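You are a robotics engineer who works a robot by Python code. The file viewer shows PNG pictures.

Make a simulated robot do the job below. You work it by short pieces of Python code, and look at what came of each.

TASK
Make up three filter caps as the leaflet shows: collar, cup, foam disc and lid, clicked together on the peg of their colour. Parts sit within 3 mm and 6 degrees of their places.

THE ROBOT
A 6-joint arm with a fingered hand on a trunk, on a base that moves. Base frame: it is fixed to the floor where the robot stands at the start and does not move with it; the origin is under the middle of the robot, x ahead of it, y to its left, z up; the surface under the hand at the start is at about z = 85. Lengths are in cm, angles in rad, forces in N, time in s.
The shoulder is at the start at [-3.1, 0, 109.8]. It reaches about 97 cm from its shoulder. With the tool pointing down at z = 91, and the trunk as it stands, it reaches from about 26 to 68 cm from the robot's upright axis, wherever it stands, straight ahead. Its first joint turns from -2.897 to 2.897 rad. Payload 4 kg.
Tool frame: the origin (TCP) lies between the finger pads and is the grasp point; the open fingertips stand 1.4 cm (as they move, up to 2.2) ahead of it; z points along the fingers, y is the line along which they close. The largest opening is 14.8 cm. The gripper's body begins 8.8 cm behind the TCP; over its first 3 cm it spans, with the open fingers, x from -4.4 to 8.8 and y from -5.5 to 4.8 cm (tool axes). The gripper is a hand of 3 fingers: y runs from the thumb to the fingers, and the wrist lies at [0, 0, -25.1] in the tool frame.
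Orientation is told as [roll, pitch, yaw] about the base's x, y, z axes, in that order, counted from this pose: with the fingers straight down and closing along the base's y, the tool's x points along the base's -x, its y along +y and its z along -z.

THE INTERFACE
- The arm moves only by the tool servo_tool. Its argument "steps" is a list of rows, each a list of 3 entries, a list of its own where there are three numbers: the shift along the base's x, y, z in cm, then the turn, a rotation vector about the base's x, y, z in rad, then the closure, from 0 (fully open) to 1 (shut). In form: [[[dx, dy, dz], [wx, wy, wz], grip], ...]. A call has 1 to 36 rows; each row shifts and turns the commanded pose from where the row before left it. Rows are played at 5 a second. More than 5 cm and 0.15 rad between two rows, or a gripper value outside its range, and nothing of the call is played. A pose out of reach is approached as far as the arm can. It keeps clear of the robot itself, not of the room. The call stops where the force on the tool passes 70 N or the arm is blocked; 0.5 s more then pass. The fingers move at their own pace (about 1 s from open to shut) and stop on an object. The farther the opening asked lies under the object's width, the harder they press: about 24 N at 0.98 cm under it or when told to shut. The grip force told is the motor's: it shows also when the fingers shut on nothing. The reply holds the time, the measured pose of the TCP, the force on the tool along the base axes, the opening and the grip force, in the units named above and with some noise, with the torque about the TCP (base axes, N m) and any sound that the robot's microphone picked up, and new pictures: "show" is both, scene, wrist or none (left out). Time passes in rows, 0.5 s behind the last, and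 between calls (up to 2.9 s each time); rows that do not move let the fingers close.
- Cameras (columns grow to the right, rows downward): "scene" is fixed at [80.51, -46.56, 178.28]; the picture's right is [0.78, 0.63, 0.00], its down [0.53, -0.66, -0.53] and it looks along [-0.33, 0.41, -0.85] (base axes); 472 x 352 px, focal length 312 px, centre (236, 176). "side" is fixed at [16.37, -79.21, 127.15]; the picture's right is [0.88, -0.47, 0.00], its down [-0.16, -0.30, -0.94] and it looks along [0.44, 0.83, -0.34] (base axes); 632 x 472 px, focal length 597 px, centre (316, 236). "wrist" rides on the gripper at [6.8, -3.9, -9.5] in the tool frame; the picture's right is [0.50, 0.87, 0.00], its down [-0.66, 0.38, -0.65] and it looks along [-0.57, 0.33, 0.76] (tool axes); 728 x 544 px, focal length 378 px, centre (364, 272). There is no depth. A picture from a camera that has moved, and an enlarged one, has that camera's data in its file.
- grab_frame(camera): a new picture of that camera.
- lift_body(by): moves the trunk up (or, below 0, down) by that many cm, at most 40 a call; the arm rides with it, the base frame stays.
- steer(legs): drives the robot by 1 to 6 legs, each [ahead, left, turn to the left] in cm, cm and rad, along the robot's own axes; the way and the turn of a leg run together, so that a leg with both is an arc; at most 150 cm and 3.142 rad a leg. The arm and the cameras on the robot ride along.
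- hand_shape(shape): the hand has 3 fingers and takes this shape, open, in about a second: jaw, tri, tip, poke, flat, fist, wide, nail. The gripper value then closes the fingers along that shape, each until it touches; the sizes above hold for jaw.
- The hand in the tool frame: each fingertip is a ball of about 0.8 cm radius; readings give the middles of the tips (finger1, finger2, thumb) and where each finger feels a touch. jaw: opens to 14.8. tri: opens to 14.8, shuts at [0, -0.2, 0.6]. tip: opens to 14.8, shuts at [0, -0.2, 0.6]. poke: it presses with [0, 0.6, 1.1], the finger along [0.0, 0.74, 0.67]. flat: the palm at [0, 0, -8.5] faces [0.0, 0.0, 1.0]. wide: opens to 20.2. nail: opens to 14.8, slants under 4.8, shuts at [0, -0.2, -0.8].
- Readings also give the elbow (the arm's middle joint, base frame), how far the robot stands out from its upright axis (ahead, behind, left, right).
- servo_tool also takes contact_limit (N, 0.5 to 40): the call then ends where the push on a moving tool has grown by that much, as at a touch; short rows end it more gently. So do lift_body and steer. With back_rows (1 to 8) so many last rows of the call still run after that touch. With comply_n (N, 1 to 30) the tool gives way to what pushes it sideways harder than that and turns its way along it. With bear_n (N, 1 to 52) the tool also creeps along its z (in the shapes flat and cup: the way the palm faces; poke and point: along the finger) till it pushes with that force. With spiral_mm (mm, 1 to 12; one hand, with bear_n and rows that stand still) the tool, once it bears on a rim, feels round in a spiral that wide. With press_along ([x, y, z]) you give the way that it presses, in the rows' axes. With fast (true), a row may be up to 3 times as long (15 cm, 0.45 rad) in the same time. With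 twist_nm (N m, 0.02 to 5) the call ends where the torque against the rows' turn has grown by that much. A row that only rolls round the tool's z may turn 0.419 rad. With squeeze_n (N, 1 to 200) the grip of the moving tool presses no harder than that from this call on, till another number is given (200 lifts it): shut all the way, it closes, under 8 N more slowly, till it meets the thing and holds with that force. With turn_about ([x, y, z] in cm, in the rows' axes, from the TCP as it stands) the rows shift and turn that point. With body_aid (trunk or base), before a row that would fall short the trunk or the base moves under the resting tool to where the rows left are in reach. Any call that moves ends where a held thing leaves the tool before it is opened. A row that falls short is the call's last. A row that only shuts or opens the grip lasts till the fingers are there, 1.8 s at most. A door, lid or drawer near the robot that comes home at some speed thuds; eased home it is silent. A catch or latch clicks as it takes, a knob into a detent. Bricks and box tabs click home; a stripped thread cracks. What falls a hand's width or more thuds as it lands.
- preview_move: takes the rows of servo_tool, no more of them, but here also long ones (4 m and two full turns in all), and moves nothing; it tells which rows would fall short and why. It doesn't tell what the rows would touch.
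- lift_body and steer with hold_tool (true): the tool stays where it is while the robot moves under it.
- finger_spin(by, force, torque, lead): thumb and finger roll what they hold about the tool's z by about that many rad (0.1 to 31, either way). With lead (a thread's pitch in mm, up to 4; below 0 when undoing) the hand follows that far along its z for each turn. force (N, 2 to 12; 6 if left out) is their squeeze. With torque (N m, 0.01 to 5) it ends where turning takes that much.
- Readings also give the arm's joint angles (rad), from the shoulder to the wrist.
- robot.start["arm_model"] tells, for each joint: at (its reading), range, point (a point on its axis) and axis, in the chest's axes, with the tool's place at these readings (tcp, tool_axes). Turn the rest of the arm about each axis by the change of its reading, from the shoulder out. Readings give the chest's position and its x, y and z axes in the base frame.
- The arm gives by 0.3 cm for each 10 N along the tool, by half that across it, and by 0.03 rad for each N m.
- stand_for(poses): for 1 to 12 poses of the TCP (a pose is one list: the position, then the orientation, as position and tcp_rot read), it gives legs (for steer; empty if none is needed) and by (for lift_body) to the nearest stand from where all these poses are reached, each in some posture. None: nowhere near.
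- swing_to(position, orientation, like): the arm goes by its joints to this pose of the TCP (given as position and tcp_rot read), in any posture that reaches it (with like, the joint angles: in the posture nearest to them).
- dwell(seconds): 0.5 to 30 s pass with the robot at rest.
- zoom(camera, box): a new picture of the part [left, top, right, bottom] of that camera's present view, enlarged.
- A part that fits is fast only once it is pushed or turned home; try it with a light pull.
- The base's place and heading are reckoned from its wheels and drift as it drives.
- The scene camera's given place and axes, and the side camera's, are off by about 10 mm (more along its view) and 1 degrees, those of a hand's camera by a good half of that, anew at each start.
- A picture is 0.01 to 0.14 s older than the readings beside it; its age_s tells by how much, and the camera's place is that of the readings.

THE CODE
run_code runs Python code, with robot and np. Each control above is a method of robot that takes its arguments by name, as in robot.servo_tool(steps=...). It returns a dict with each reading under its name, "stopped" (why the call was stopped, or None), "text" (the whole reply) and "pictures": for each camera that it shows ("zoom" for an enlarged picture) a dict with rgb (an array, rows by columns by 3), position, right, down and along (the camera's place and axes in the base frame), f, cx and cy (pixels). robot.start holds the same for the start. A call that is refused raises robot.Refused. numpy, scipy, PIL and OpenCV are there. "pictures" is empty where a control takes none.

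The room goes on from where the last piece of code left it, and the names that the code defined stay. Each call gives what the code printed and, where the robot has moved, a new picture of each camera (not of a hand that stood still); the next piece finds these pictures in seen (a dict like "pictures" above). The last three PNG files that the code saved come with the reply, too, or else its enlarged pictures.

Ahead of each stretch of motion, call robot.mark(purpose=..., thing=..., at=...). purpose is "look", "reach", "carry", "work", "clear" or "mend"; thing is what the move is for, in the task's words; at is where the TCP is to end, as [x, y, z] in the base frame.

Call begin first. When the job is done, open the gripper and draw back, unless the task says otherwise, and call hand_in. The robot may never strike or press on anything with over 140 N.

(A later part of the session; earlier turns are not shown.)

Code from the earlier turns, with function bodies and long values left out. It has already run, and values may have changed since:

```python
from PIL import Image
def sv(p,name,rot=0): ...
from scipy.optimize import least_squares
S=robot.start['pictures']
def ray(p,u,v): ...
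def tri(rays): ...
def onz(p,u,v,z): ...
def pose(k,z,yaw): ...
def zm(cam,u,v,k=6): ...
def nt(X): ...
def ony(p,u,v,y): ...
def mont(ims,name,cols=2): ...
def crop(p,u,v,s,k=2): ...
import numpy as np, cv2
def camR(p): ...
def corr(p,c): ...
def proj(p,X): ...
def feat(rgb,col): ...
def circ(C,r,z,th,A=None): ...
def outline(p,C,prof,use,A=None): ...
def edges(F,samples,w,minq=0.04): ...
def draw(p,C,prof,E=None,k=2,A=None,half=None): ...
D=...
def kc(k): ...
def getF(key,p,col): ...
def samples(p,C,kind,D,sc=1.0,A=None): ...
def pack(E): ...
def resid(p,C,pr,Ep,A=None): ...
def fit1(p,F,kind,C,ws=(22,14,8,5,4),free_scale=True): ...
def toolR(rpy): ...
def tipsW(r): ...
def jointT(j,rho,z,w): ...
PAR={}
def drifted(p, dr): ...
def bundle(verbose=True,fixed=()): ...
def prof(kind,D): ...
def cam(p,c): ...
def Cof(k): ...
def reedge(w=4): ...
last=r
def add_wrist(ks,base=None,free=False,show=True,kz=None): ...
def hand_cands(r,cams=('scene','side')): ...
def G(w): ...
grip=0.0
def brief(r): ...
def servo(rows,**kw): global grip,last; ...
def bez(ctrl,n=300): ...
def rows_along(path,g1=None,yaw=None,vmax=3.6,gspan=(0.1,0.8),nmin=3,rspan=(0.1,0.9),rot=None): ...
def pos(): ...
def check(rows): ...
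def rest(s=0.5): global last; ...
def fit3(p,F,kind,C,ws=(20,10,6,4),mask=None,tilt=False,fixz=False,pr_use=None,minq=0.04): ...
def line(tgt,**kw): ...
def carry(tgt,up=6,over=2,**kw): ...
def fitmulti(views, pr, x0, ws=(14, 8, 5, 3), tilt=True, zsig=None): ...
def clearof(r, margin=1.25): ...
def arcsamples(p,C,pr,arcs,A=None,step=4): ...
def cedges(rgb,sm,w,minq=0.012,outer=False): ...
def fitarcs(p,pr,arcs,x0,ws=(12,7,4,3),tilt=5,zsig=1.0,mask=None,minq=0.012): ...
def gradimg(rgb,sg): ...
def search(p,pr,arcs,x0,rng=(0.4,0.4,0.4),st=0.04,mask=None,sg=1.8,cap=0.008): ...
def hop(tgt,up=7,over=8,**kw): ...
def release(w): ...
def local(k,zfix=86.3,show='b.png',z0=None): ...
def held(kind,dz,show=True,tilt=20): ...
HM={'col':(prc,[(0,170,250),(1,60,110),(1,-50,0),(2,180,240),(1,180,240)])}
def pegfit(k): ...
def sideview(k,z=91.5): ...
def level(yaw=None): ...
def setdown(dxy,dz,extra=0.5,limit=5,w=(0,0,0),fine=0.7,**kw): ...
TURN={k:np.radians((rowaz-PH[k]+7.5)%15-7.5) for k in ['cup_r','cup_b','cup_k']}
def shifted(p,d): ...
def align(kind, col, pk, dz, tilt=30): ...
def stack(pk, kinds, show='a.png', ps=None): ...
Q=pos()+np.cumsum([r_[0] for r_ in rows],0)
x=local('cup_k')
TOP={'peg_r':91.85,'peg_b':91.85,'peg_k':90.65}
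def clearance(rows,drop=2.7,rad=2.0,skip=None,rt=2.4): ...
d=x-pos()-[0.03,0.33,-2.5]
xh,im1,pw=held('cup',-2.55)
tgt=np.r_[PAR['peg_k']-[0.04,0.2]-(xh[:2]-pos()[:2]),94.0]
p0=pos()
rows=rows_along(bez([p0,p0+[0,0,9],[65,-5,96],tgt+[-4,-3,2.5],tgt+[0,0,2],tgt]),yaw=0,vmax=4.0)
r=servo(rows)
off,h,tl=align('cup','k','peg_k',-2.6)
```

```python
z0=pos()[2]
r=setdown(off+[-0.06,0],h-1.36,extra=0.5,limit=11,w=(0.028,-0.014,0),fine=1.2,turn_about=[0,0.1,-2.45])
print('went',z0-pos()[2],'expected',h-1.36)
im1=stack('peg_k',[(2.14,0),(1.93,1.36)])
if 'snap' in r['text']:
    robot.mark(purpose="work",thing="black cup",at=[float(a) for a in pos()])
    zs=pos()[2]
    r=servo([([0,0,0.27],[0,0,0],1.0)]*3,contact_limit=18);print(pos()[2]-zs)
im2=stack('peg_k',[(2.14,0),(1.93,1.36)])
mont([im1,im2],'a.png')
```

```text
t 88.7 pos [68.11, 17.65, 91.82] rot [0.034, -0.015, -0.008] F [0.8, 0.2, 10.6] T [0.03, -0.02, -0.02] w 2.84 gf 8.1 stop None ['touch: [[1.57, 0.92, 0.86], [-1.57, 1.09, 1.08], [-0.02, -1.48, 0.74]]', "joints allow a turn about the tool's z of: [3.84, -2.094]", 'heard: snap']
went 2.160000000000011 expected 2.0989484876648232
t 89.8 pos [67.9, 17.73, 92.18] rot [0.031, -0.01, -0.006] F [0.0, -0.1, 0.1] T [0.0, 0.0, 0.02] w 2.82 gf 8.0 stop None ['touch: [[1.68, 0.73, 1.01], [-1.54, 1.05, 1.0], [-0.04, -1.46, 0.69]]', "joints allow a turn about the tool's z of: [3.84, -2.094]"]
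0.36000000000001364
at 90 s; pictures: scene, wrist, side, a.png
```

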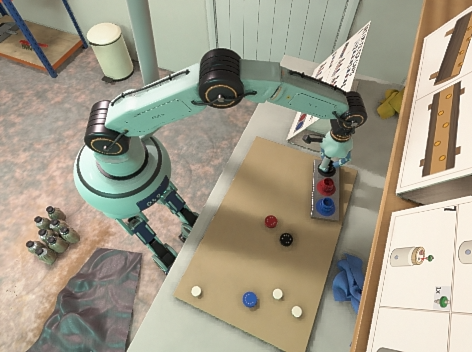

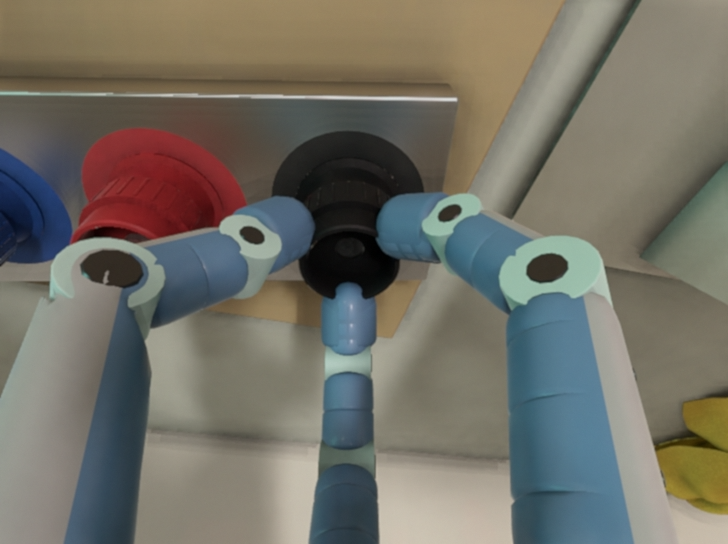

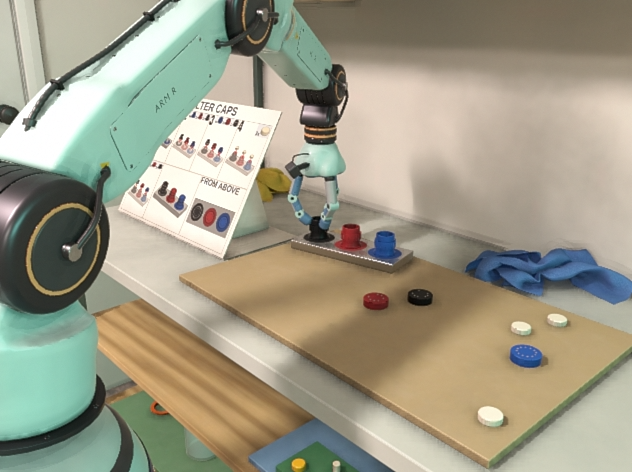

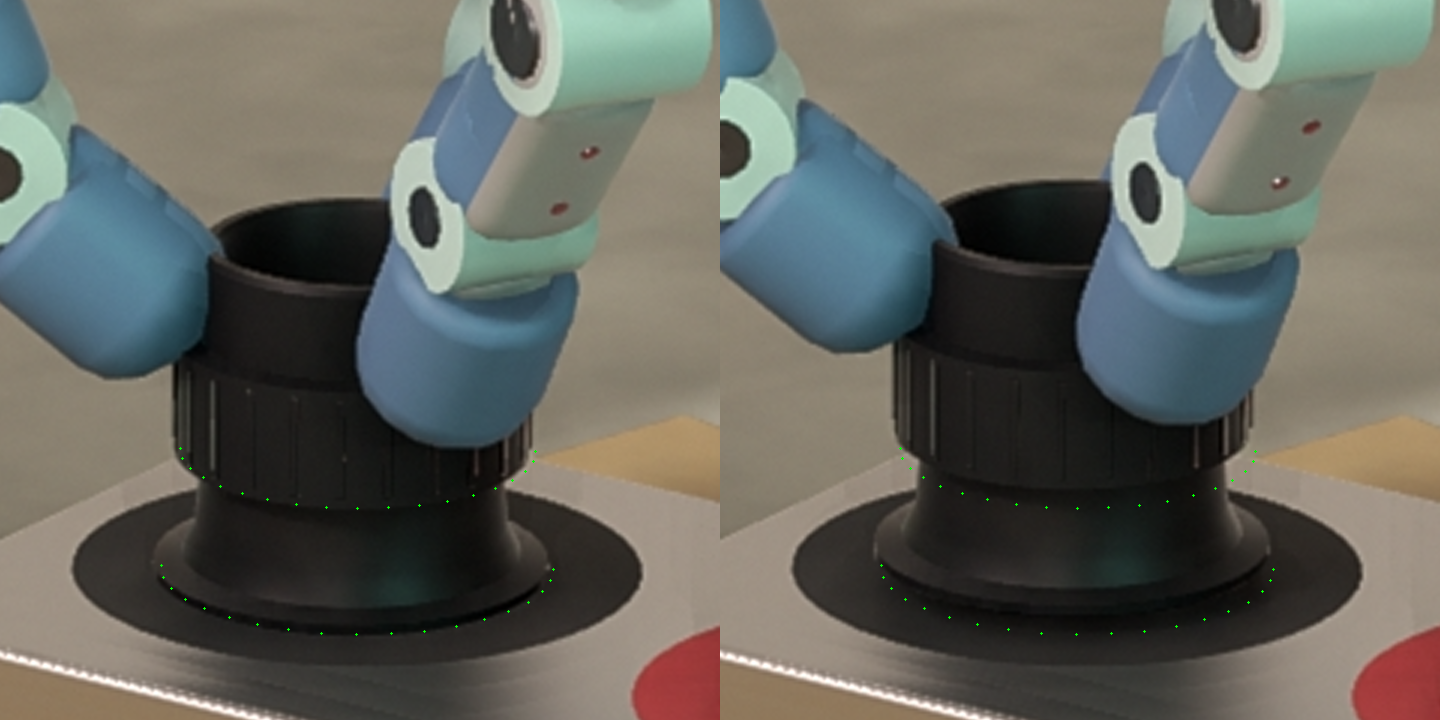

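```python
r=servo([([0.03,0,-0.2],[0,0,0],1.0)]*2,contact_limit=4)
robot.mark(purpose="clear",thing="black cup",at=[float(a) for a in pos()+[0,0,3]])
release(5.2)
TOP['peg_k']=91.85
tgt=np.r_[PAR['f2']+[-0.05,-0.15],88.5]
p0=pos()
rows=rows_along(bez([p0,p0+[0,0,4],p0+[0,0,7],[71,-4,97],tgt+[0,0,8],tgt+[0,0,4],tgt]),yaw=0,vmax=4.2,g1=G(4.7),gspan=(0.3,0.6),rspan=(0.2,0.8))
Q=pos()+np.cumsum([r_[0] for r_ in rows],0);print(Q.round(1));check(rows);clearance(rows,rad=0,rt=3.35)
```

```text
t 90.7 pos [67.97, 17.77, 91.89] rot [0.031, -0.012, -0.006] F [-0.1, -0.1, 2.4] T [0.06, 0.01, 0.03] w 2.82 gf 8.2 stop None ['touch: [[1.59, 0.76, 1.15], [-1.53, 1.06, 1.11], [0.0, -1.52, 0.71]]', "joints allow a turn about the tool's z of: [3.84, -2.094]"]
t 91.9 pos [68.09, 17.73, 91.89] rot [0.031, -0.01, -0.006] F [-0.4, 0.1, 0.1] T [0.05, 0.02, -0.01] w 5.23 gf 0.1 stop None ['mean force: [0.07, -0.02, 1.08]', "joints allow a turn about the tool's z of: [3.84, -2.094]"]
[[ 68.1  17.7  92.3]
 [ 68.1  17.6  93.6]
 [ 68.3  16.3  95.1]
 [ 68.7  13.9  96.1]
 [ 69.3  10.9  96.6]
 [ 69.9   7.4  96.8]
 [ 70.7   3.6  96.9]
 [ 71.5  -0.4  96.8]
 [ 72.4  -4.5  96.6]
 [ 73.3  -8.5  96.2]
 [ 74.3 -12.5  95.7]
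 [ 75.2 -16.2  95.1]
 [ 76.  -19.5  94.3]
 [ 76.8 -22.4  93.3]
 [ 77.4 -24.5  91.9]
 [ 77.7 -25.5  90.2]
 [ 77.7 -25.6  88.9]
 [ 77.7 -25.6  88.5]]
every row is in reach
clearance {'peg_r': 0.86, 'peg_b': 3.53, 'peg_k': 0.26} max z 96.9
at 92 s; pictures: scene, wrist, side
```

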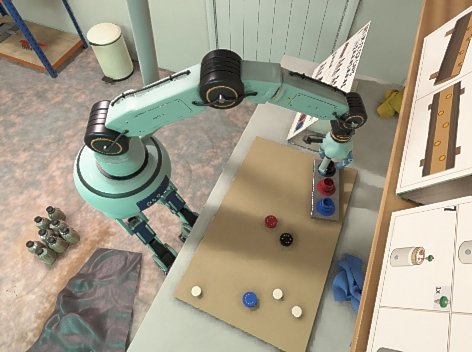

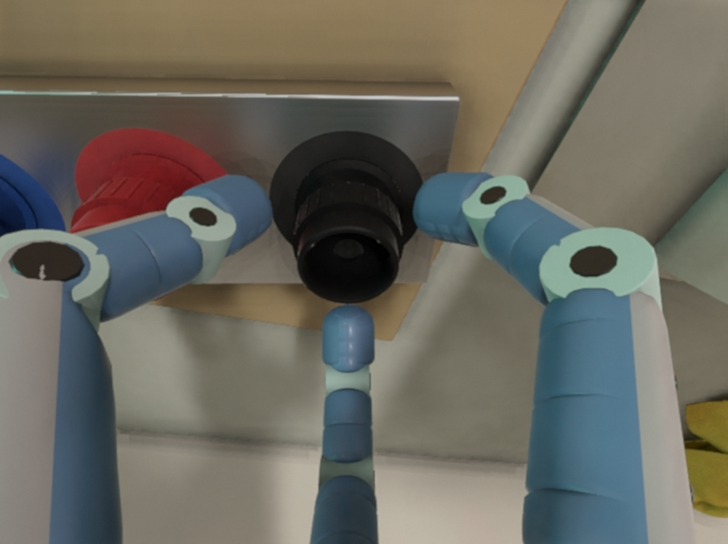

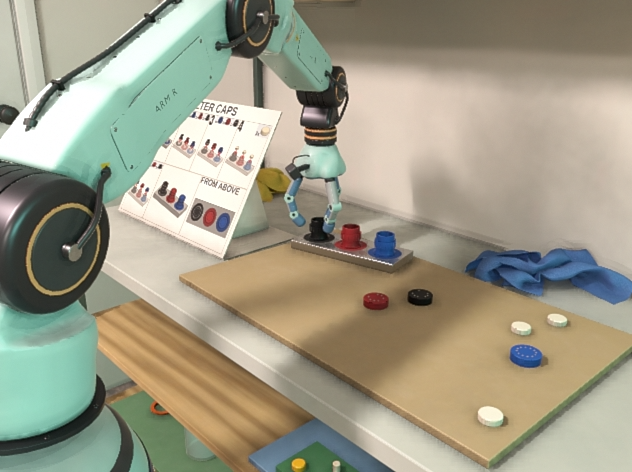

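```python
robot.mark(purpose="reach",thing="foam disc",at=[float(tgt[0]),float(tgt[1]),87.7])
r=servo(rows);rest()
x=local('f2')
mont([stack('peg_k',[(2.14,0),(1.93,1.36),(1.68,3.68)]),zm('side',*proj(cam(S['side'],'side'),np.r_[PAR['f2'],88]),6)['rgb']],'a.png')
```

```text
t 95.9 pos [77.62, -25.68, 88.35] rot [-0.002, -0.004, 0.004] F [-0.7, -0.8, -0.3] T [-0.01, 0.0, -0.01] w 4.51 gf 0.1 stop None ["joints allow a turn about the tool's z of: [4.538, -1.396]"]
t 96.4 pos [77.62, -25.66, 88.36] rot [-0.002, -0.004, 0.004] F [0.5, 0.1, 0.4] T [0.03, 0.0, 0.0] w 4.51 gf 0.1 stop None ['mean force: [-0.2, 0.05, -0.01]']
[[2.71, 1.61, 0.52], [-2.64, 1.64, 0.51], [-0.02, -3.23, 0.6]]
f2 at [ 77.5  -25.37  86.26] vs map [-0.25  0.13  0.2 ] from TCP [-0.12  0.29 -2.1 ] 76 0.77
at 96 s; pictures: scene, wrist, side, b.png, a.png
```

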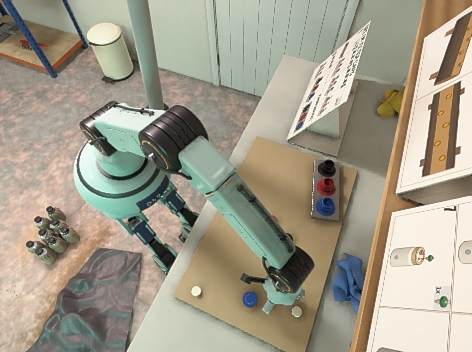

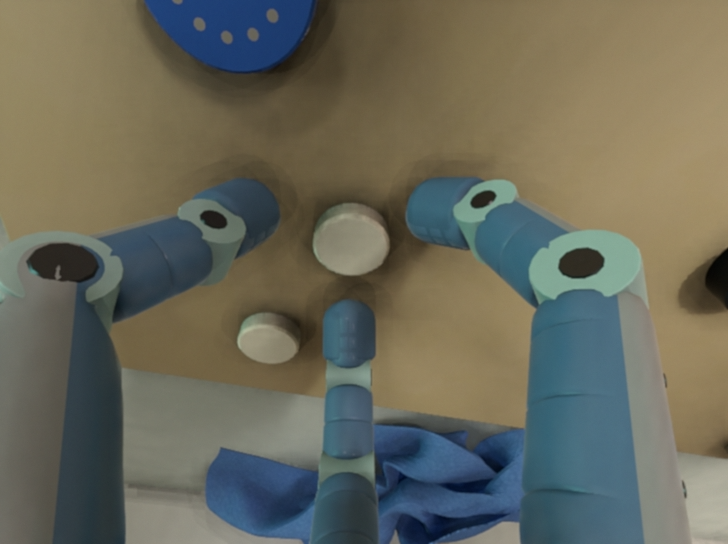

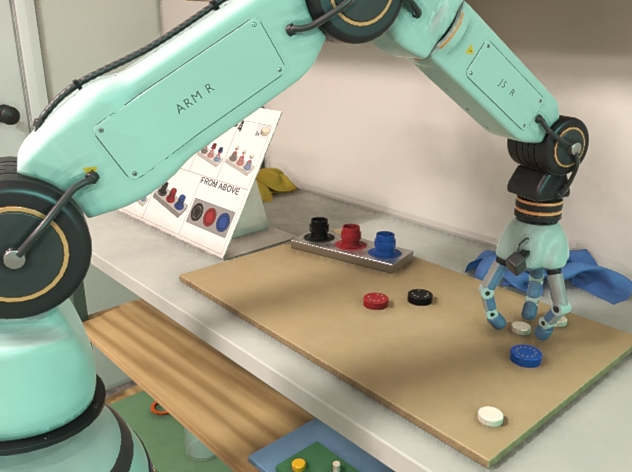

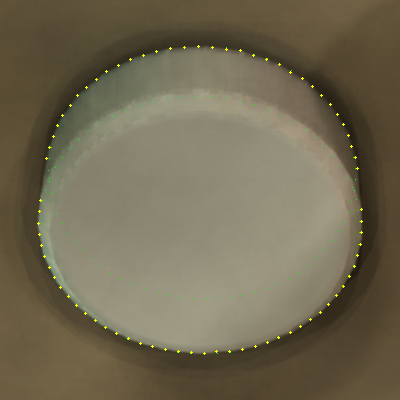

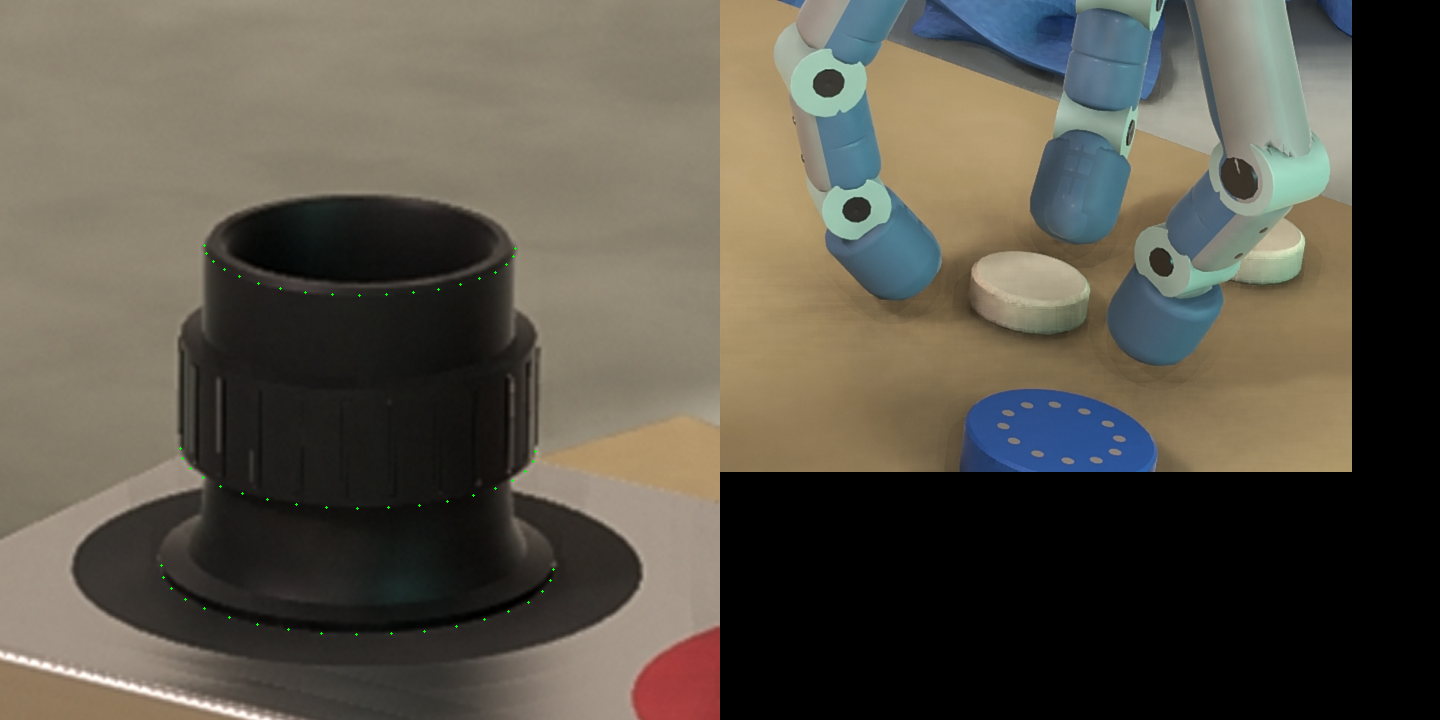

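```python
rows=[([-0.08,0.02,-0.3],[0.002,0.004,0],grip)]+[([0,0,-0.12],[0,0,0],grip)]*7
r=servo(rows,contact_limit=2);print(r['fingertips'])
x=local('f2',show=None)
sv(zm('side',*proj(cam(S['side'],'side'),np.r_[PAR['f2'],88]),6),'a.png')
```

```text
t 98.2 pos [77.59, -25.76, 87.74] rot [-0.002, -0.004, 0.004] F [0.4, 0.7, 0.3] T [0.01, 0.03, 0.01] w 4.59 gf 0.0 stop stopped in row 6: the force on the tool changed by as much as was asked; the commanded pose now lies on the row's line, as far along as the tool got ["joints allow a turn about the tool's z of: [4.538, -1.396]", "stopped in row 6: the force on the tool changed by as much as was asked; the commanded pose now lies on the row's line, as far along as the tool got"]
[[2.71, 1.61, 0.52], [-2.64, 1.64, 0.51], [-0.02, -3.23, 0.6]]
f2 at [ 77.58 -25.46  86.28] vs map [-0.17  0.04  0.23] from TCP [-0.01  0.3  -1.46] 76 0.8
at 98 s; pictures: scene, wrist, side, a.png
```

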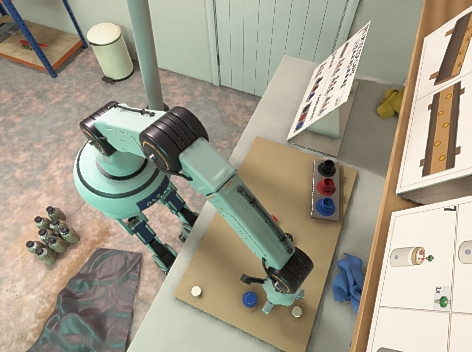

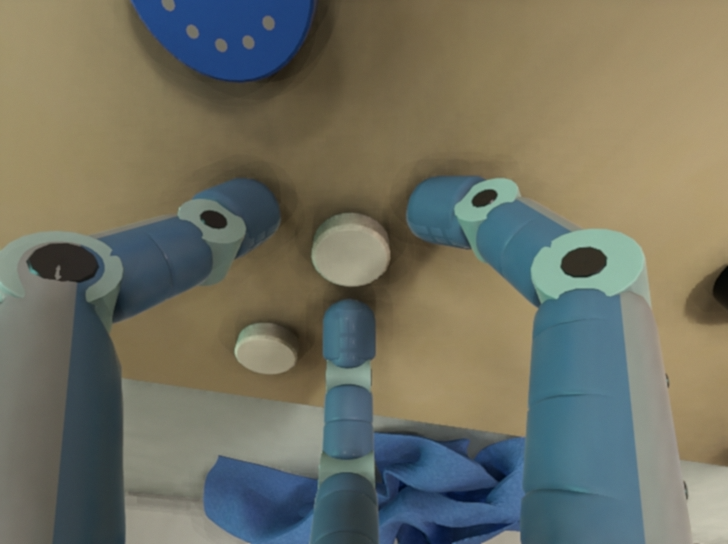

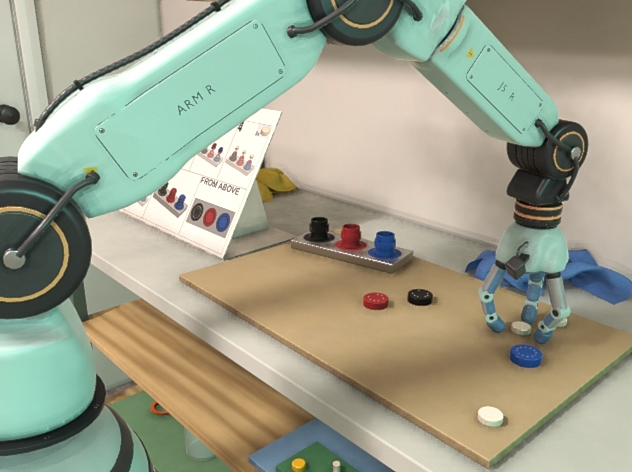

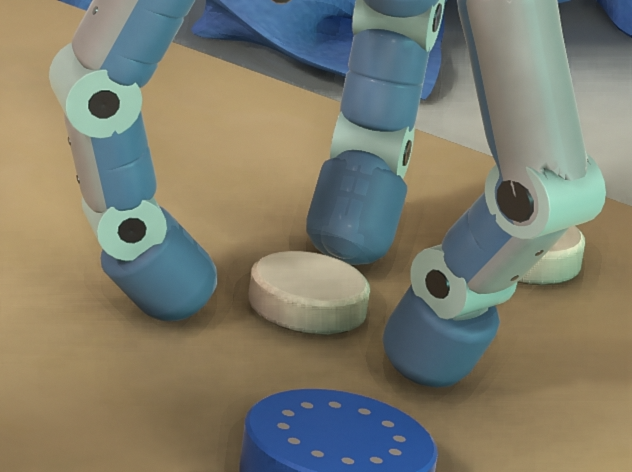

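```python
r=servo([([0,0,0],[0,0,0],1.0)],squeeze_n=5);print(r['fingertips'])
HM['f']=([(1.33,0.08),(1.33,0.8),(1.21,0.92)],[(0,175,245),(1,50,110),(1,-50,10),(2,175,245)])
xh,im1,pw=held('f',-1.46)
mont([im1,zm('side',*proj(cam(S['side'],'side'),np.r_[PAR['f2'],88]),6)['rgb'],pw['rgb']],'a.png')
```

```text
t 99.7 pos [77.58, -25.76, 87.73] rot [-0.002, -0.004, 0.004] F [-0.4, 0.0, 0.3] T [0.0, 0.0, 0.02] w 2.3 gf 4.9 stop None ['mean force: [0.14, 0.02, 0.47]', 'touch: [[1.14, 0.77, 0.69], [-1.09, 0.82, 0.66], [0.03, -1.15, 0.71]]', "joints allow a turn about the tool's z of: [4.538, -1.396]"]
[[1.75, 1.0, 0.56], [-1.67, 0.98, 0.64], [-0.04, -1.77, 0.59]]
held [ 77.52 -25.55  86.29] tilt [ 0.025 -0.031] from TCP [-0.06  0.21 -1.44] n 59 res 0.47 score 0.94
at 100 s; pictures: scene, wrist, side, a.png
```

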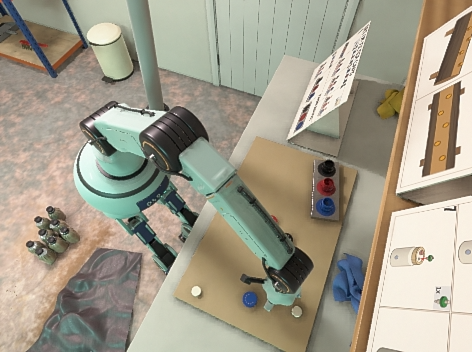

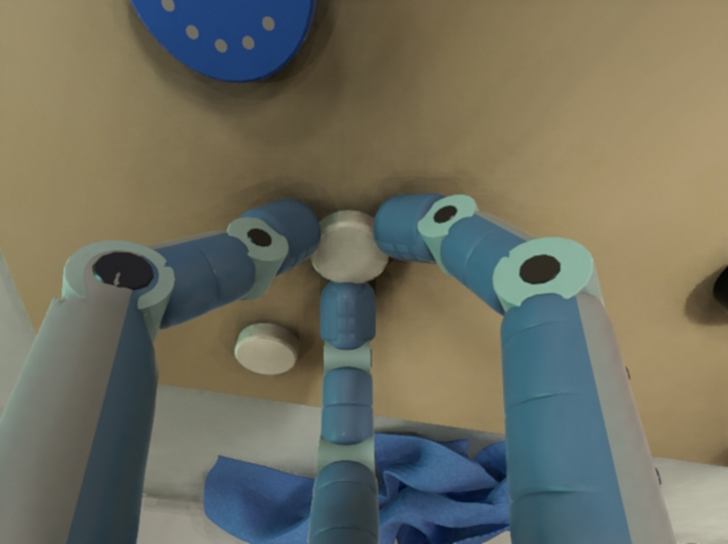

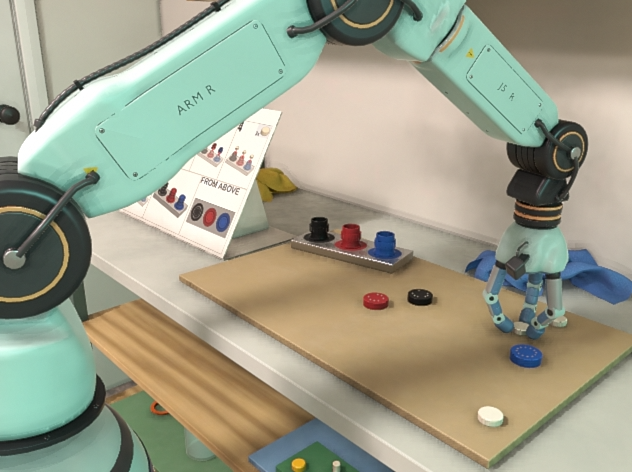

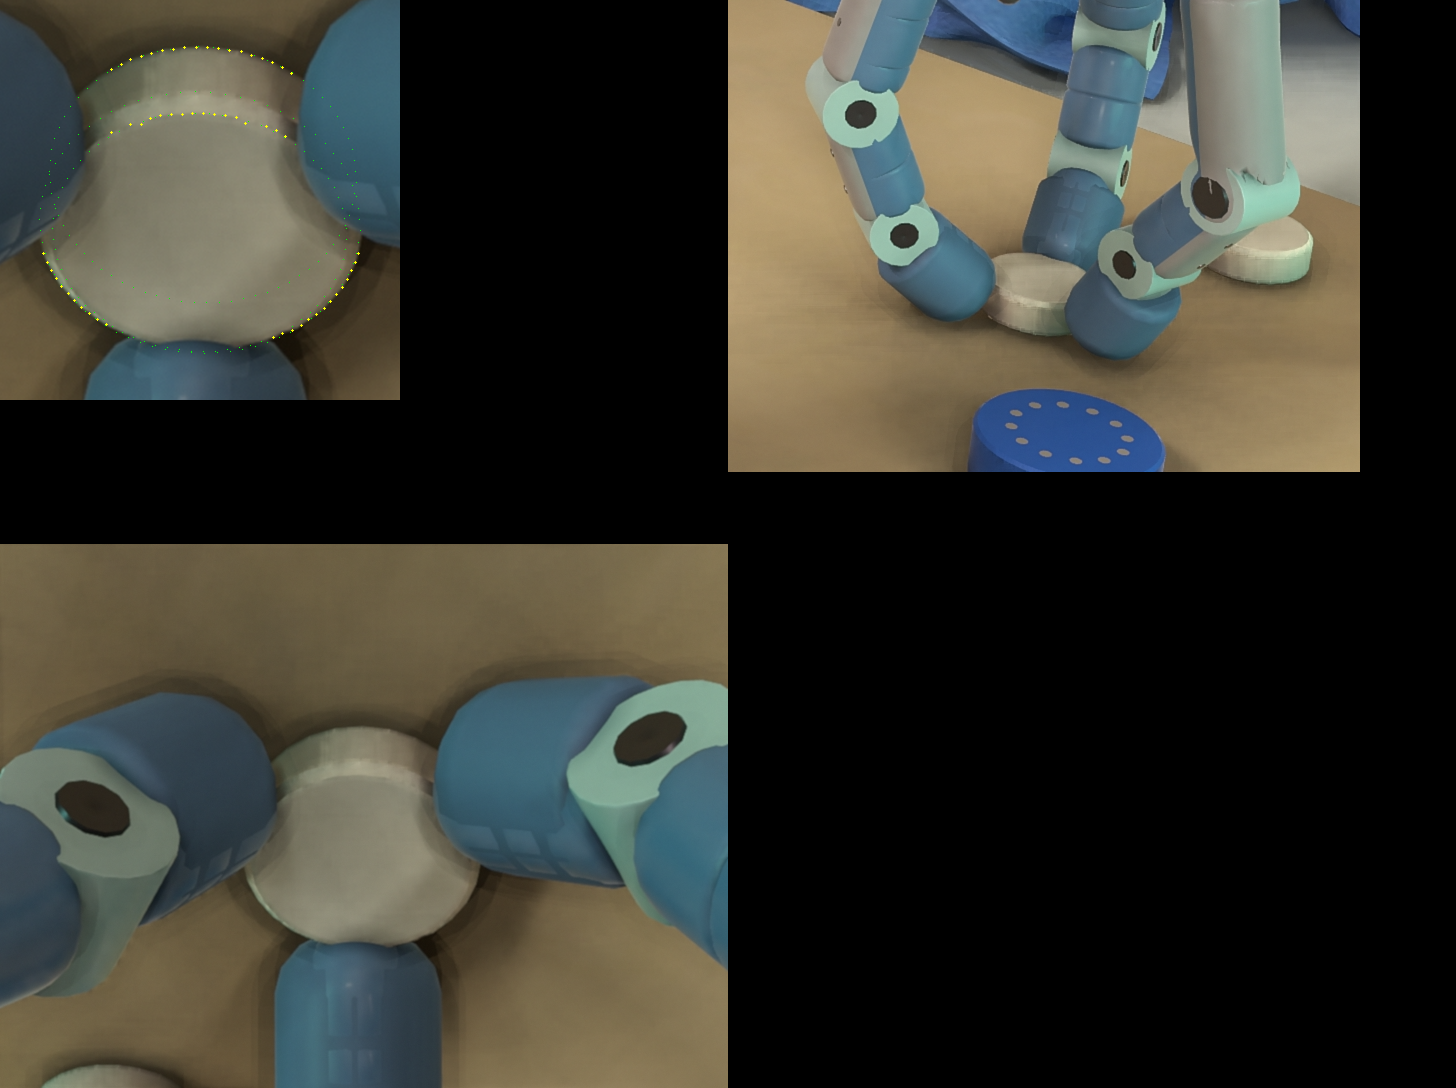

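```python
LOC={'peg_b':np.array([74.84,5.35]),'peg_r':np.array([71.42,11.6]),'peg_k':np.array([68.05,17.9])}
tgt=np.r_[LOC['peg_b']-(xh[:2]-pos()[:2]),93.95]
p0=pos()
rows=rows_along(bez([p0,p0+[0,0,4],p0+[0,0,8],tgt+[0,-3,2.5],tgt+[0,0,1.5],tgt]),yaw=0,vmax=3.3);check(rows);clearance(rows,drop=1.5,rad=1.4,skip='peg_b',rt=2.0)
robot.mark(purpose="carry",thing="foam disc",at=[float(tgt[0]),float(tgt[1]),93.1])
r=servo(rows);rest()
off,h,tl=align('f','w','peg_b',-1.46,tilt=100)
```

```text
every row is in reach
clearance {'peg_r': 3.18, 'peg_b': 0.65, 'peg_k': 9.23} max z 95.4
t 103.2 pos [74.79, 5.16, 94.05] rot [0.005, 0.001, 0.004] F [-0.2, 0.4, 1.0] T [0.0, 0.02, 0.0] w 2.26 gf 5.0 stop None ['touch: [[1.16, 0.76, 0.75], [-1.07, 0.8, 0.72], [0.02, -1.2, 0.69]]', "joints allow a turn about the tool's z of: [4.014, -1.92]"]
t 103.7 pos [74.78, 5.14, 94.07] rot [0.005, 0.0, 0.004] F [0.0, -0.8, 0.0] T [-0.01, 0.01, 0.03] w 2.2 gf 5.0 stop None ['mean force: [-0.04, 0.47, 0.27]', 'touch: [[1.21, 0.69, 0.85], [-1.08, 0.86, 0.77], [0.01, -1.22, 0.69]]']
[[1.7, 0.96, 0.59], [-1.65, 1.07, 0.6], [0.07, -1.69, 0.66]]
held [74.75  5.58 92.5 ] tilt [-0.    -0.053] from TCP [-0.03  0.44 -1.57] n 52 res 0.43 score 0.94
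peg_b [74.73  5.33 86.2 ] vs map [-0.22 -0.04  0.14] 35 0.1
side anchor [ 0.01 -0.    0.  ]
wrist only: offset [-0.02 -0.25] height over block 4.47
joint: offset [ 0.12 -0.19] height over block 4.63 tilt [-0.004 -0.005] side edges 13
at 104 s; pictures: scene, wrist, side, a.png, b.png
```

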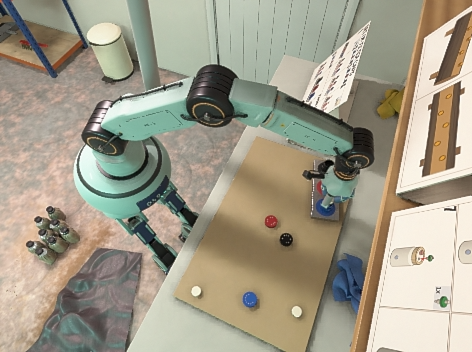

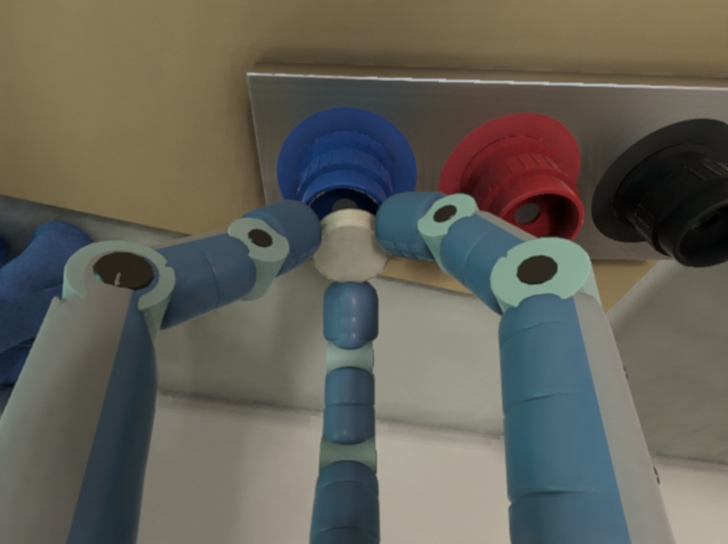

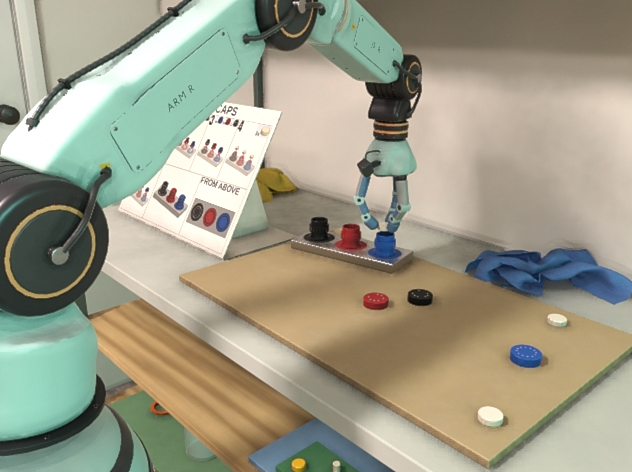

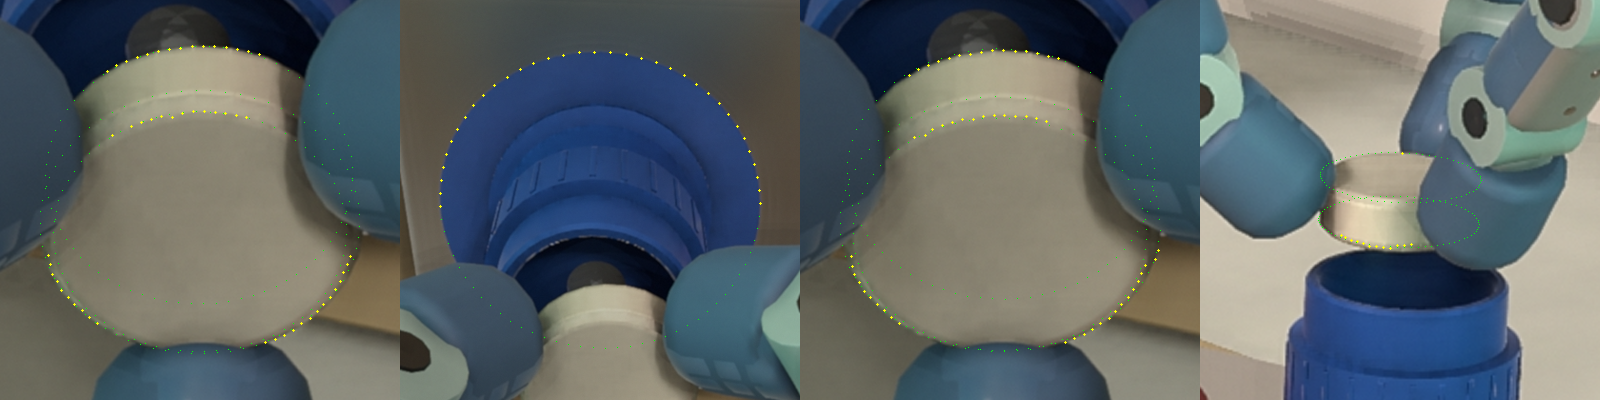

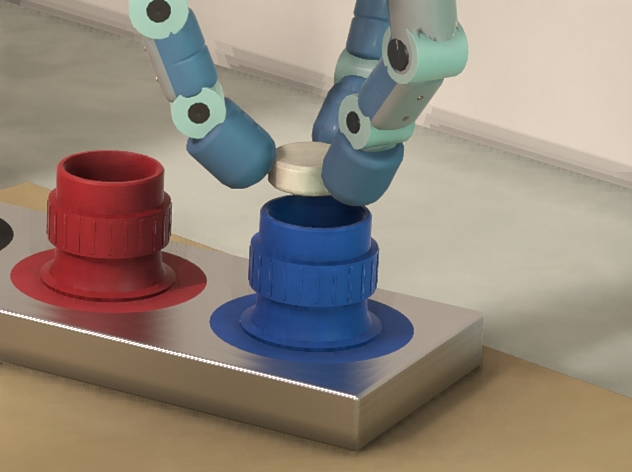

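```python
def cuprim(pk):
    col=kc(pk)[1];Cm=Cof(pk);xp,_=pegfit(pk);dw=Cm-xp
    pw=cam(zm('wrist',348,190,3.2),'wrist');pwa=shifted(pw,dw);mkw=clearof(last,1.1)(pw)
    ps=cam(sideview(pk,90.8),'side');F=feat(ps['rgb'],col)
    xs,E,m,A=fit3(ps,F,'peg',Cm,ws=(6,4,3),fixz=True,mask=lambda e:150<np.degrees(e[1])<330);psa=shifted(ps,Cm-xs[:3]);mks=clearof(last,1.2)(shifted(ps,-dw))
    pr=HM['cup'][0];x=np.r_[Cm+[0,0,D['blk']+1.36]]
    aw=[(1,165,255),(2,165,255),(3,175,245)];az=np.degrees(np.arctan2(*(ps['position']-x)[:2][::-1]))
    as_=[(2,az-125,az-75),(2,az+75,az+125),(1,az-115,az-80),(1,az+80,az+115),(0,az-85,az+85)]
    z0=x[2]
    for w in (7,5,3,3):
        Ew=cedges(pw['rgb'],[e for e in arcsamples(pwa,x,pr,aw) if mkw(e)],w*1.5,0.004);Es=cedges(ps['rgb'],[e for e in arcsamples(psa,x,pr,as_) if mks(e)],w*0.7,0.006)
        Epw,Eps=pack(Ew),pack(Es)
        x=least_squares(lambda y:np.r_[resid(pwa,y,pr,Epw)/2,resid(psa,y,pr,Eps)/0.6,(y[2]-z0)/0.03],x,loss='soft_l1').x
    print('cup from peg axis',(x-Cm)[:2].round(2),'bottom over block',round(x[2]-Cm[2]-D['blk'],2))
    mont([draw(pwa,x,pr,Ew),draw(psa,x,pr,Es)],'c.png')
    return (x-Cm)[:2]
dc=cuprim('peg_b');print('move',(off+dc).round(2))
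```

```text
peg_b [74.72  5.33 86.2 ] vs map [-0.22 -0.04  0.15] 35 0.12
cup from peg axis [-0.07 -0.06] bottom over block 1.37
move [ 0.06 -0.25]
at 104 s; pictures: c.png
```

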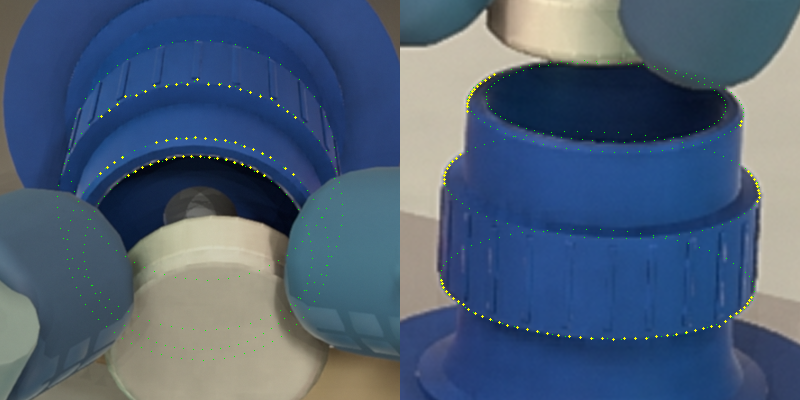

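```python
z0=pos()[2]
d=off+dc+[-0.03,0]
rows=[(np.r_[d*.7,-0.15],[0,0,0],1.0),(np.r_[d*.3,-0.25],[0,0,0],1.0),([0,0,-0.25],[0,0,0],1.0)]+[([0,0,-0.14],[0,0,0],1.0)]*7
r=servo(rows,contact_limit=3);print('went',z0-pos()[2],'gap was',h-3.73)
off,h,tl=align('f','w','peg_b',-1.46,tilt=100)
mont([stack('peg_b',[(1.68,3.68)]),zm('wrist',350,240,3)['rgb']],'b.png')
```

```text
t 105.9 pos [74.92, 4.9, 92.92] rot [0.007, 0.0, 0.004] F [0.0, 0.4, 1.3] T [0.05, 0.02, 0.01] w 2.34 gf 4.8 stop stopped in row 8: the force on the tool changed by as much as was asked; the commanded pose now lies on the row's line, as far along as the tool got ['touch: [[1.16, 0.83, 0.81], [-1.1, 0.85, 0.79], [0.03, -1.24, 0.74]]', "joints allow a turn about the tool's z of: [4.014, -1.92]", "stopped in row 8: the force on the tool changed by as much as was asked; the commanded pose now lies on the row's line, as far along as the tool got"]
went 1.1499999999999915 gap was 0.9045735668835424
held [74.78  5.31 91.52] tilt [0.003 0.011] from TCP [-0.14  0.41 -1.4 ] n 54 res 0.28 score 0.97
peg_b [74.81  5.37 86.27] vs map [-0.14 -0.    0.21] 33 0.09
side anchor [ 0.01 -0.    0.  ]
wrist only: offset [0.03 0.06] height over block 3.42
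joint: offset [-0.04  0.02] height over block 3.31 tilt [-0.    -0.005] side edges 6
at 106 s; pictures: scene, wrist, side, a.png, b.png
```

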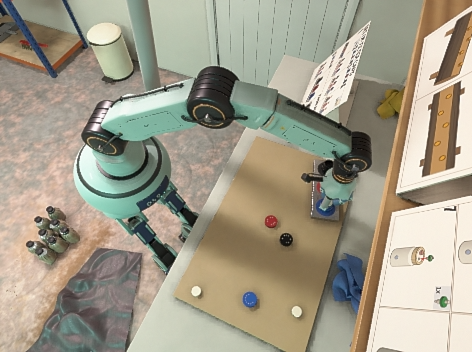

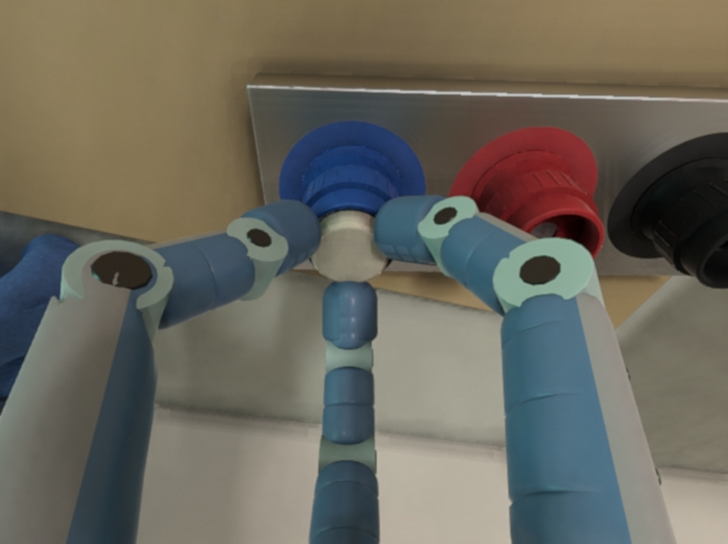

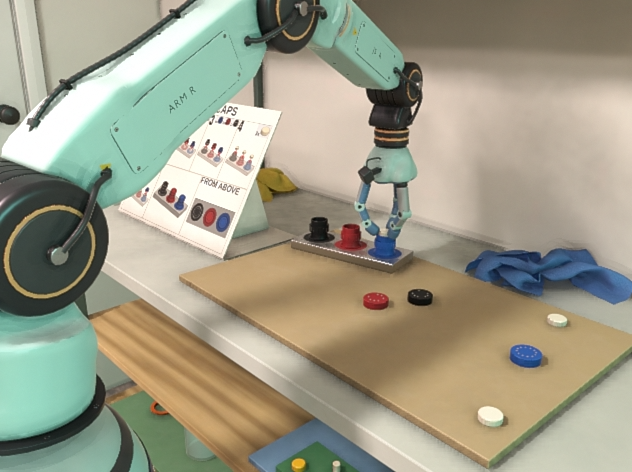

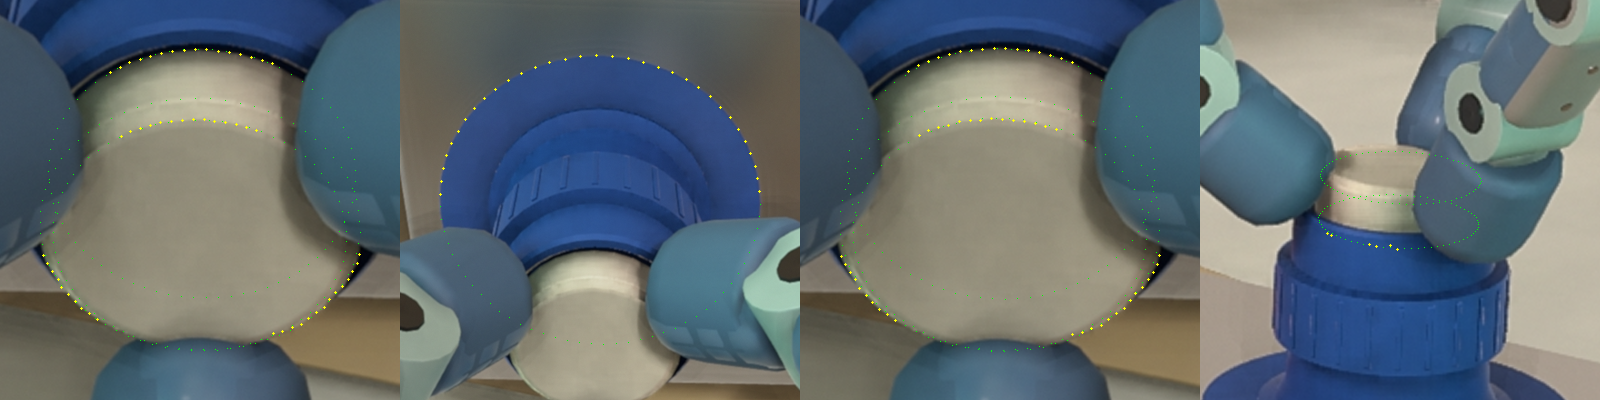

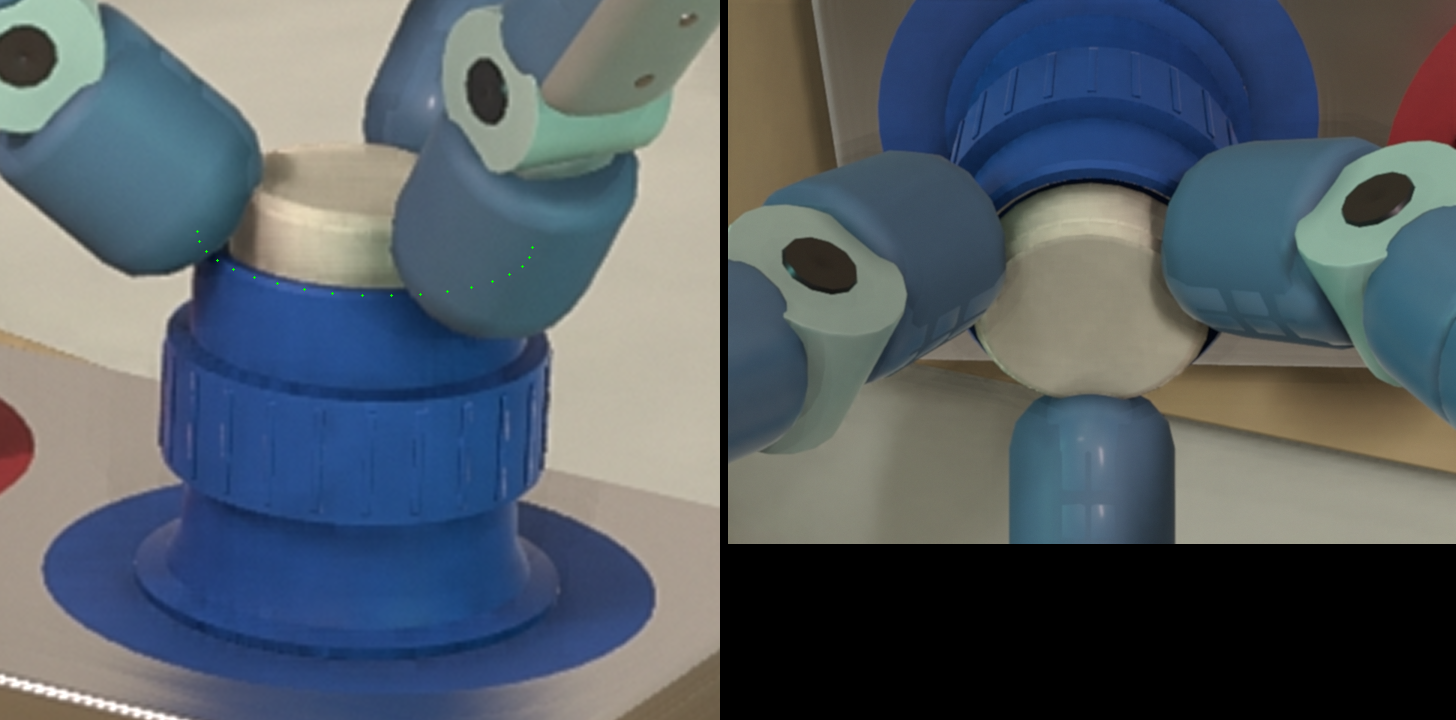

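```python
robot.mark(purpose="clear",thing="foam disc",at=[float(a) for a in pos()+[0,0,2]])
release(4.6)
mont([stack('peg_b',[(1.68,3.68)]),zm('wrist',350,240,3)['rgb']],'b.png')
```

```text
t 107.0 pos [74.92, 4.9, 92.89] rot [0.005, 0.0, 0.004] F [0.2, 0.6, 0.0] T [0.0, 0.01, 0.0] w 4.64 gf 0.1 stop None ['mean force: [-0.06, 0.36, 0.73]', "joints allow a turn about the tool's z of: [4.014, -1.92]"]
at 107 s; pictures: scene, wrist, side, b.png
```

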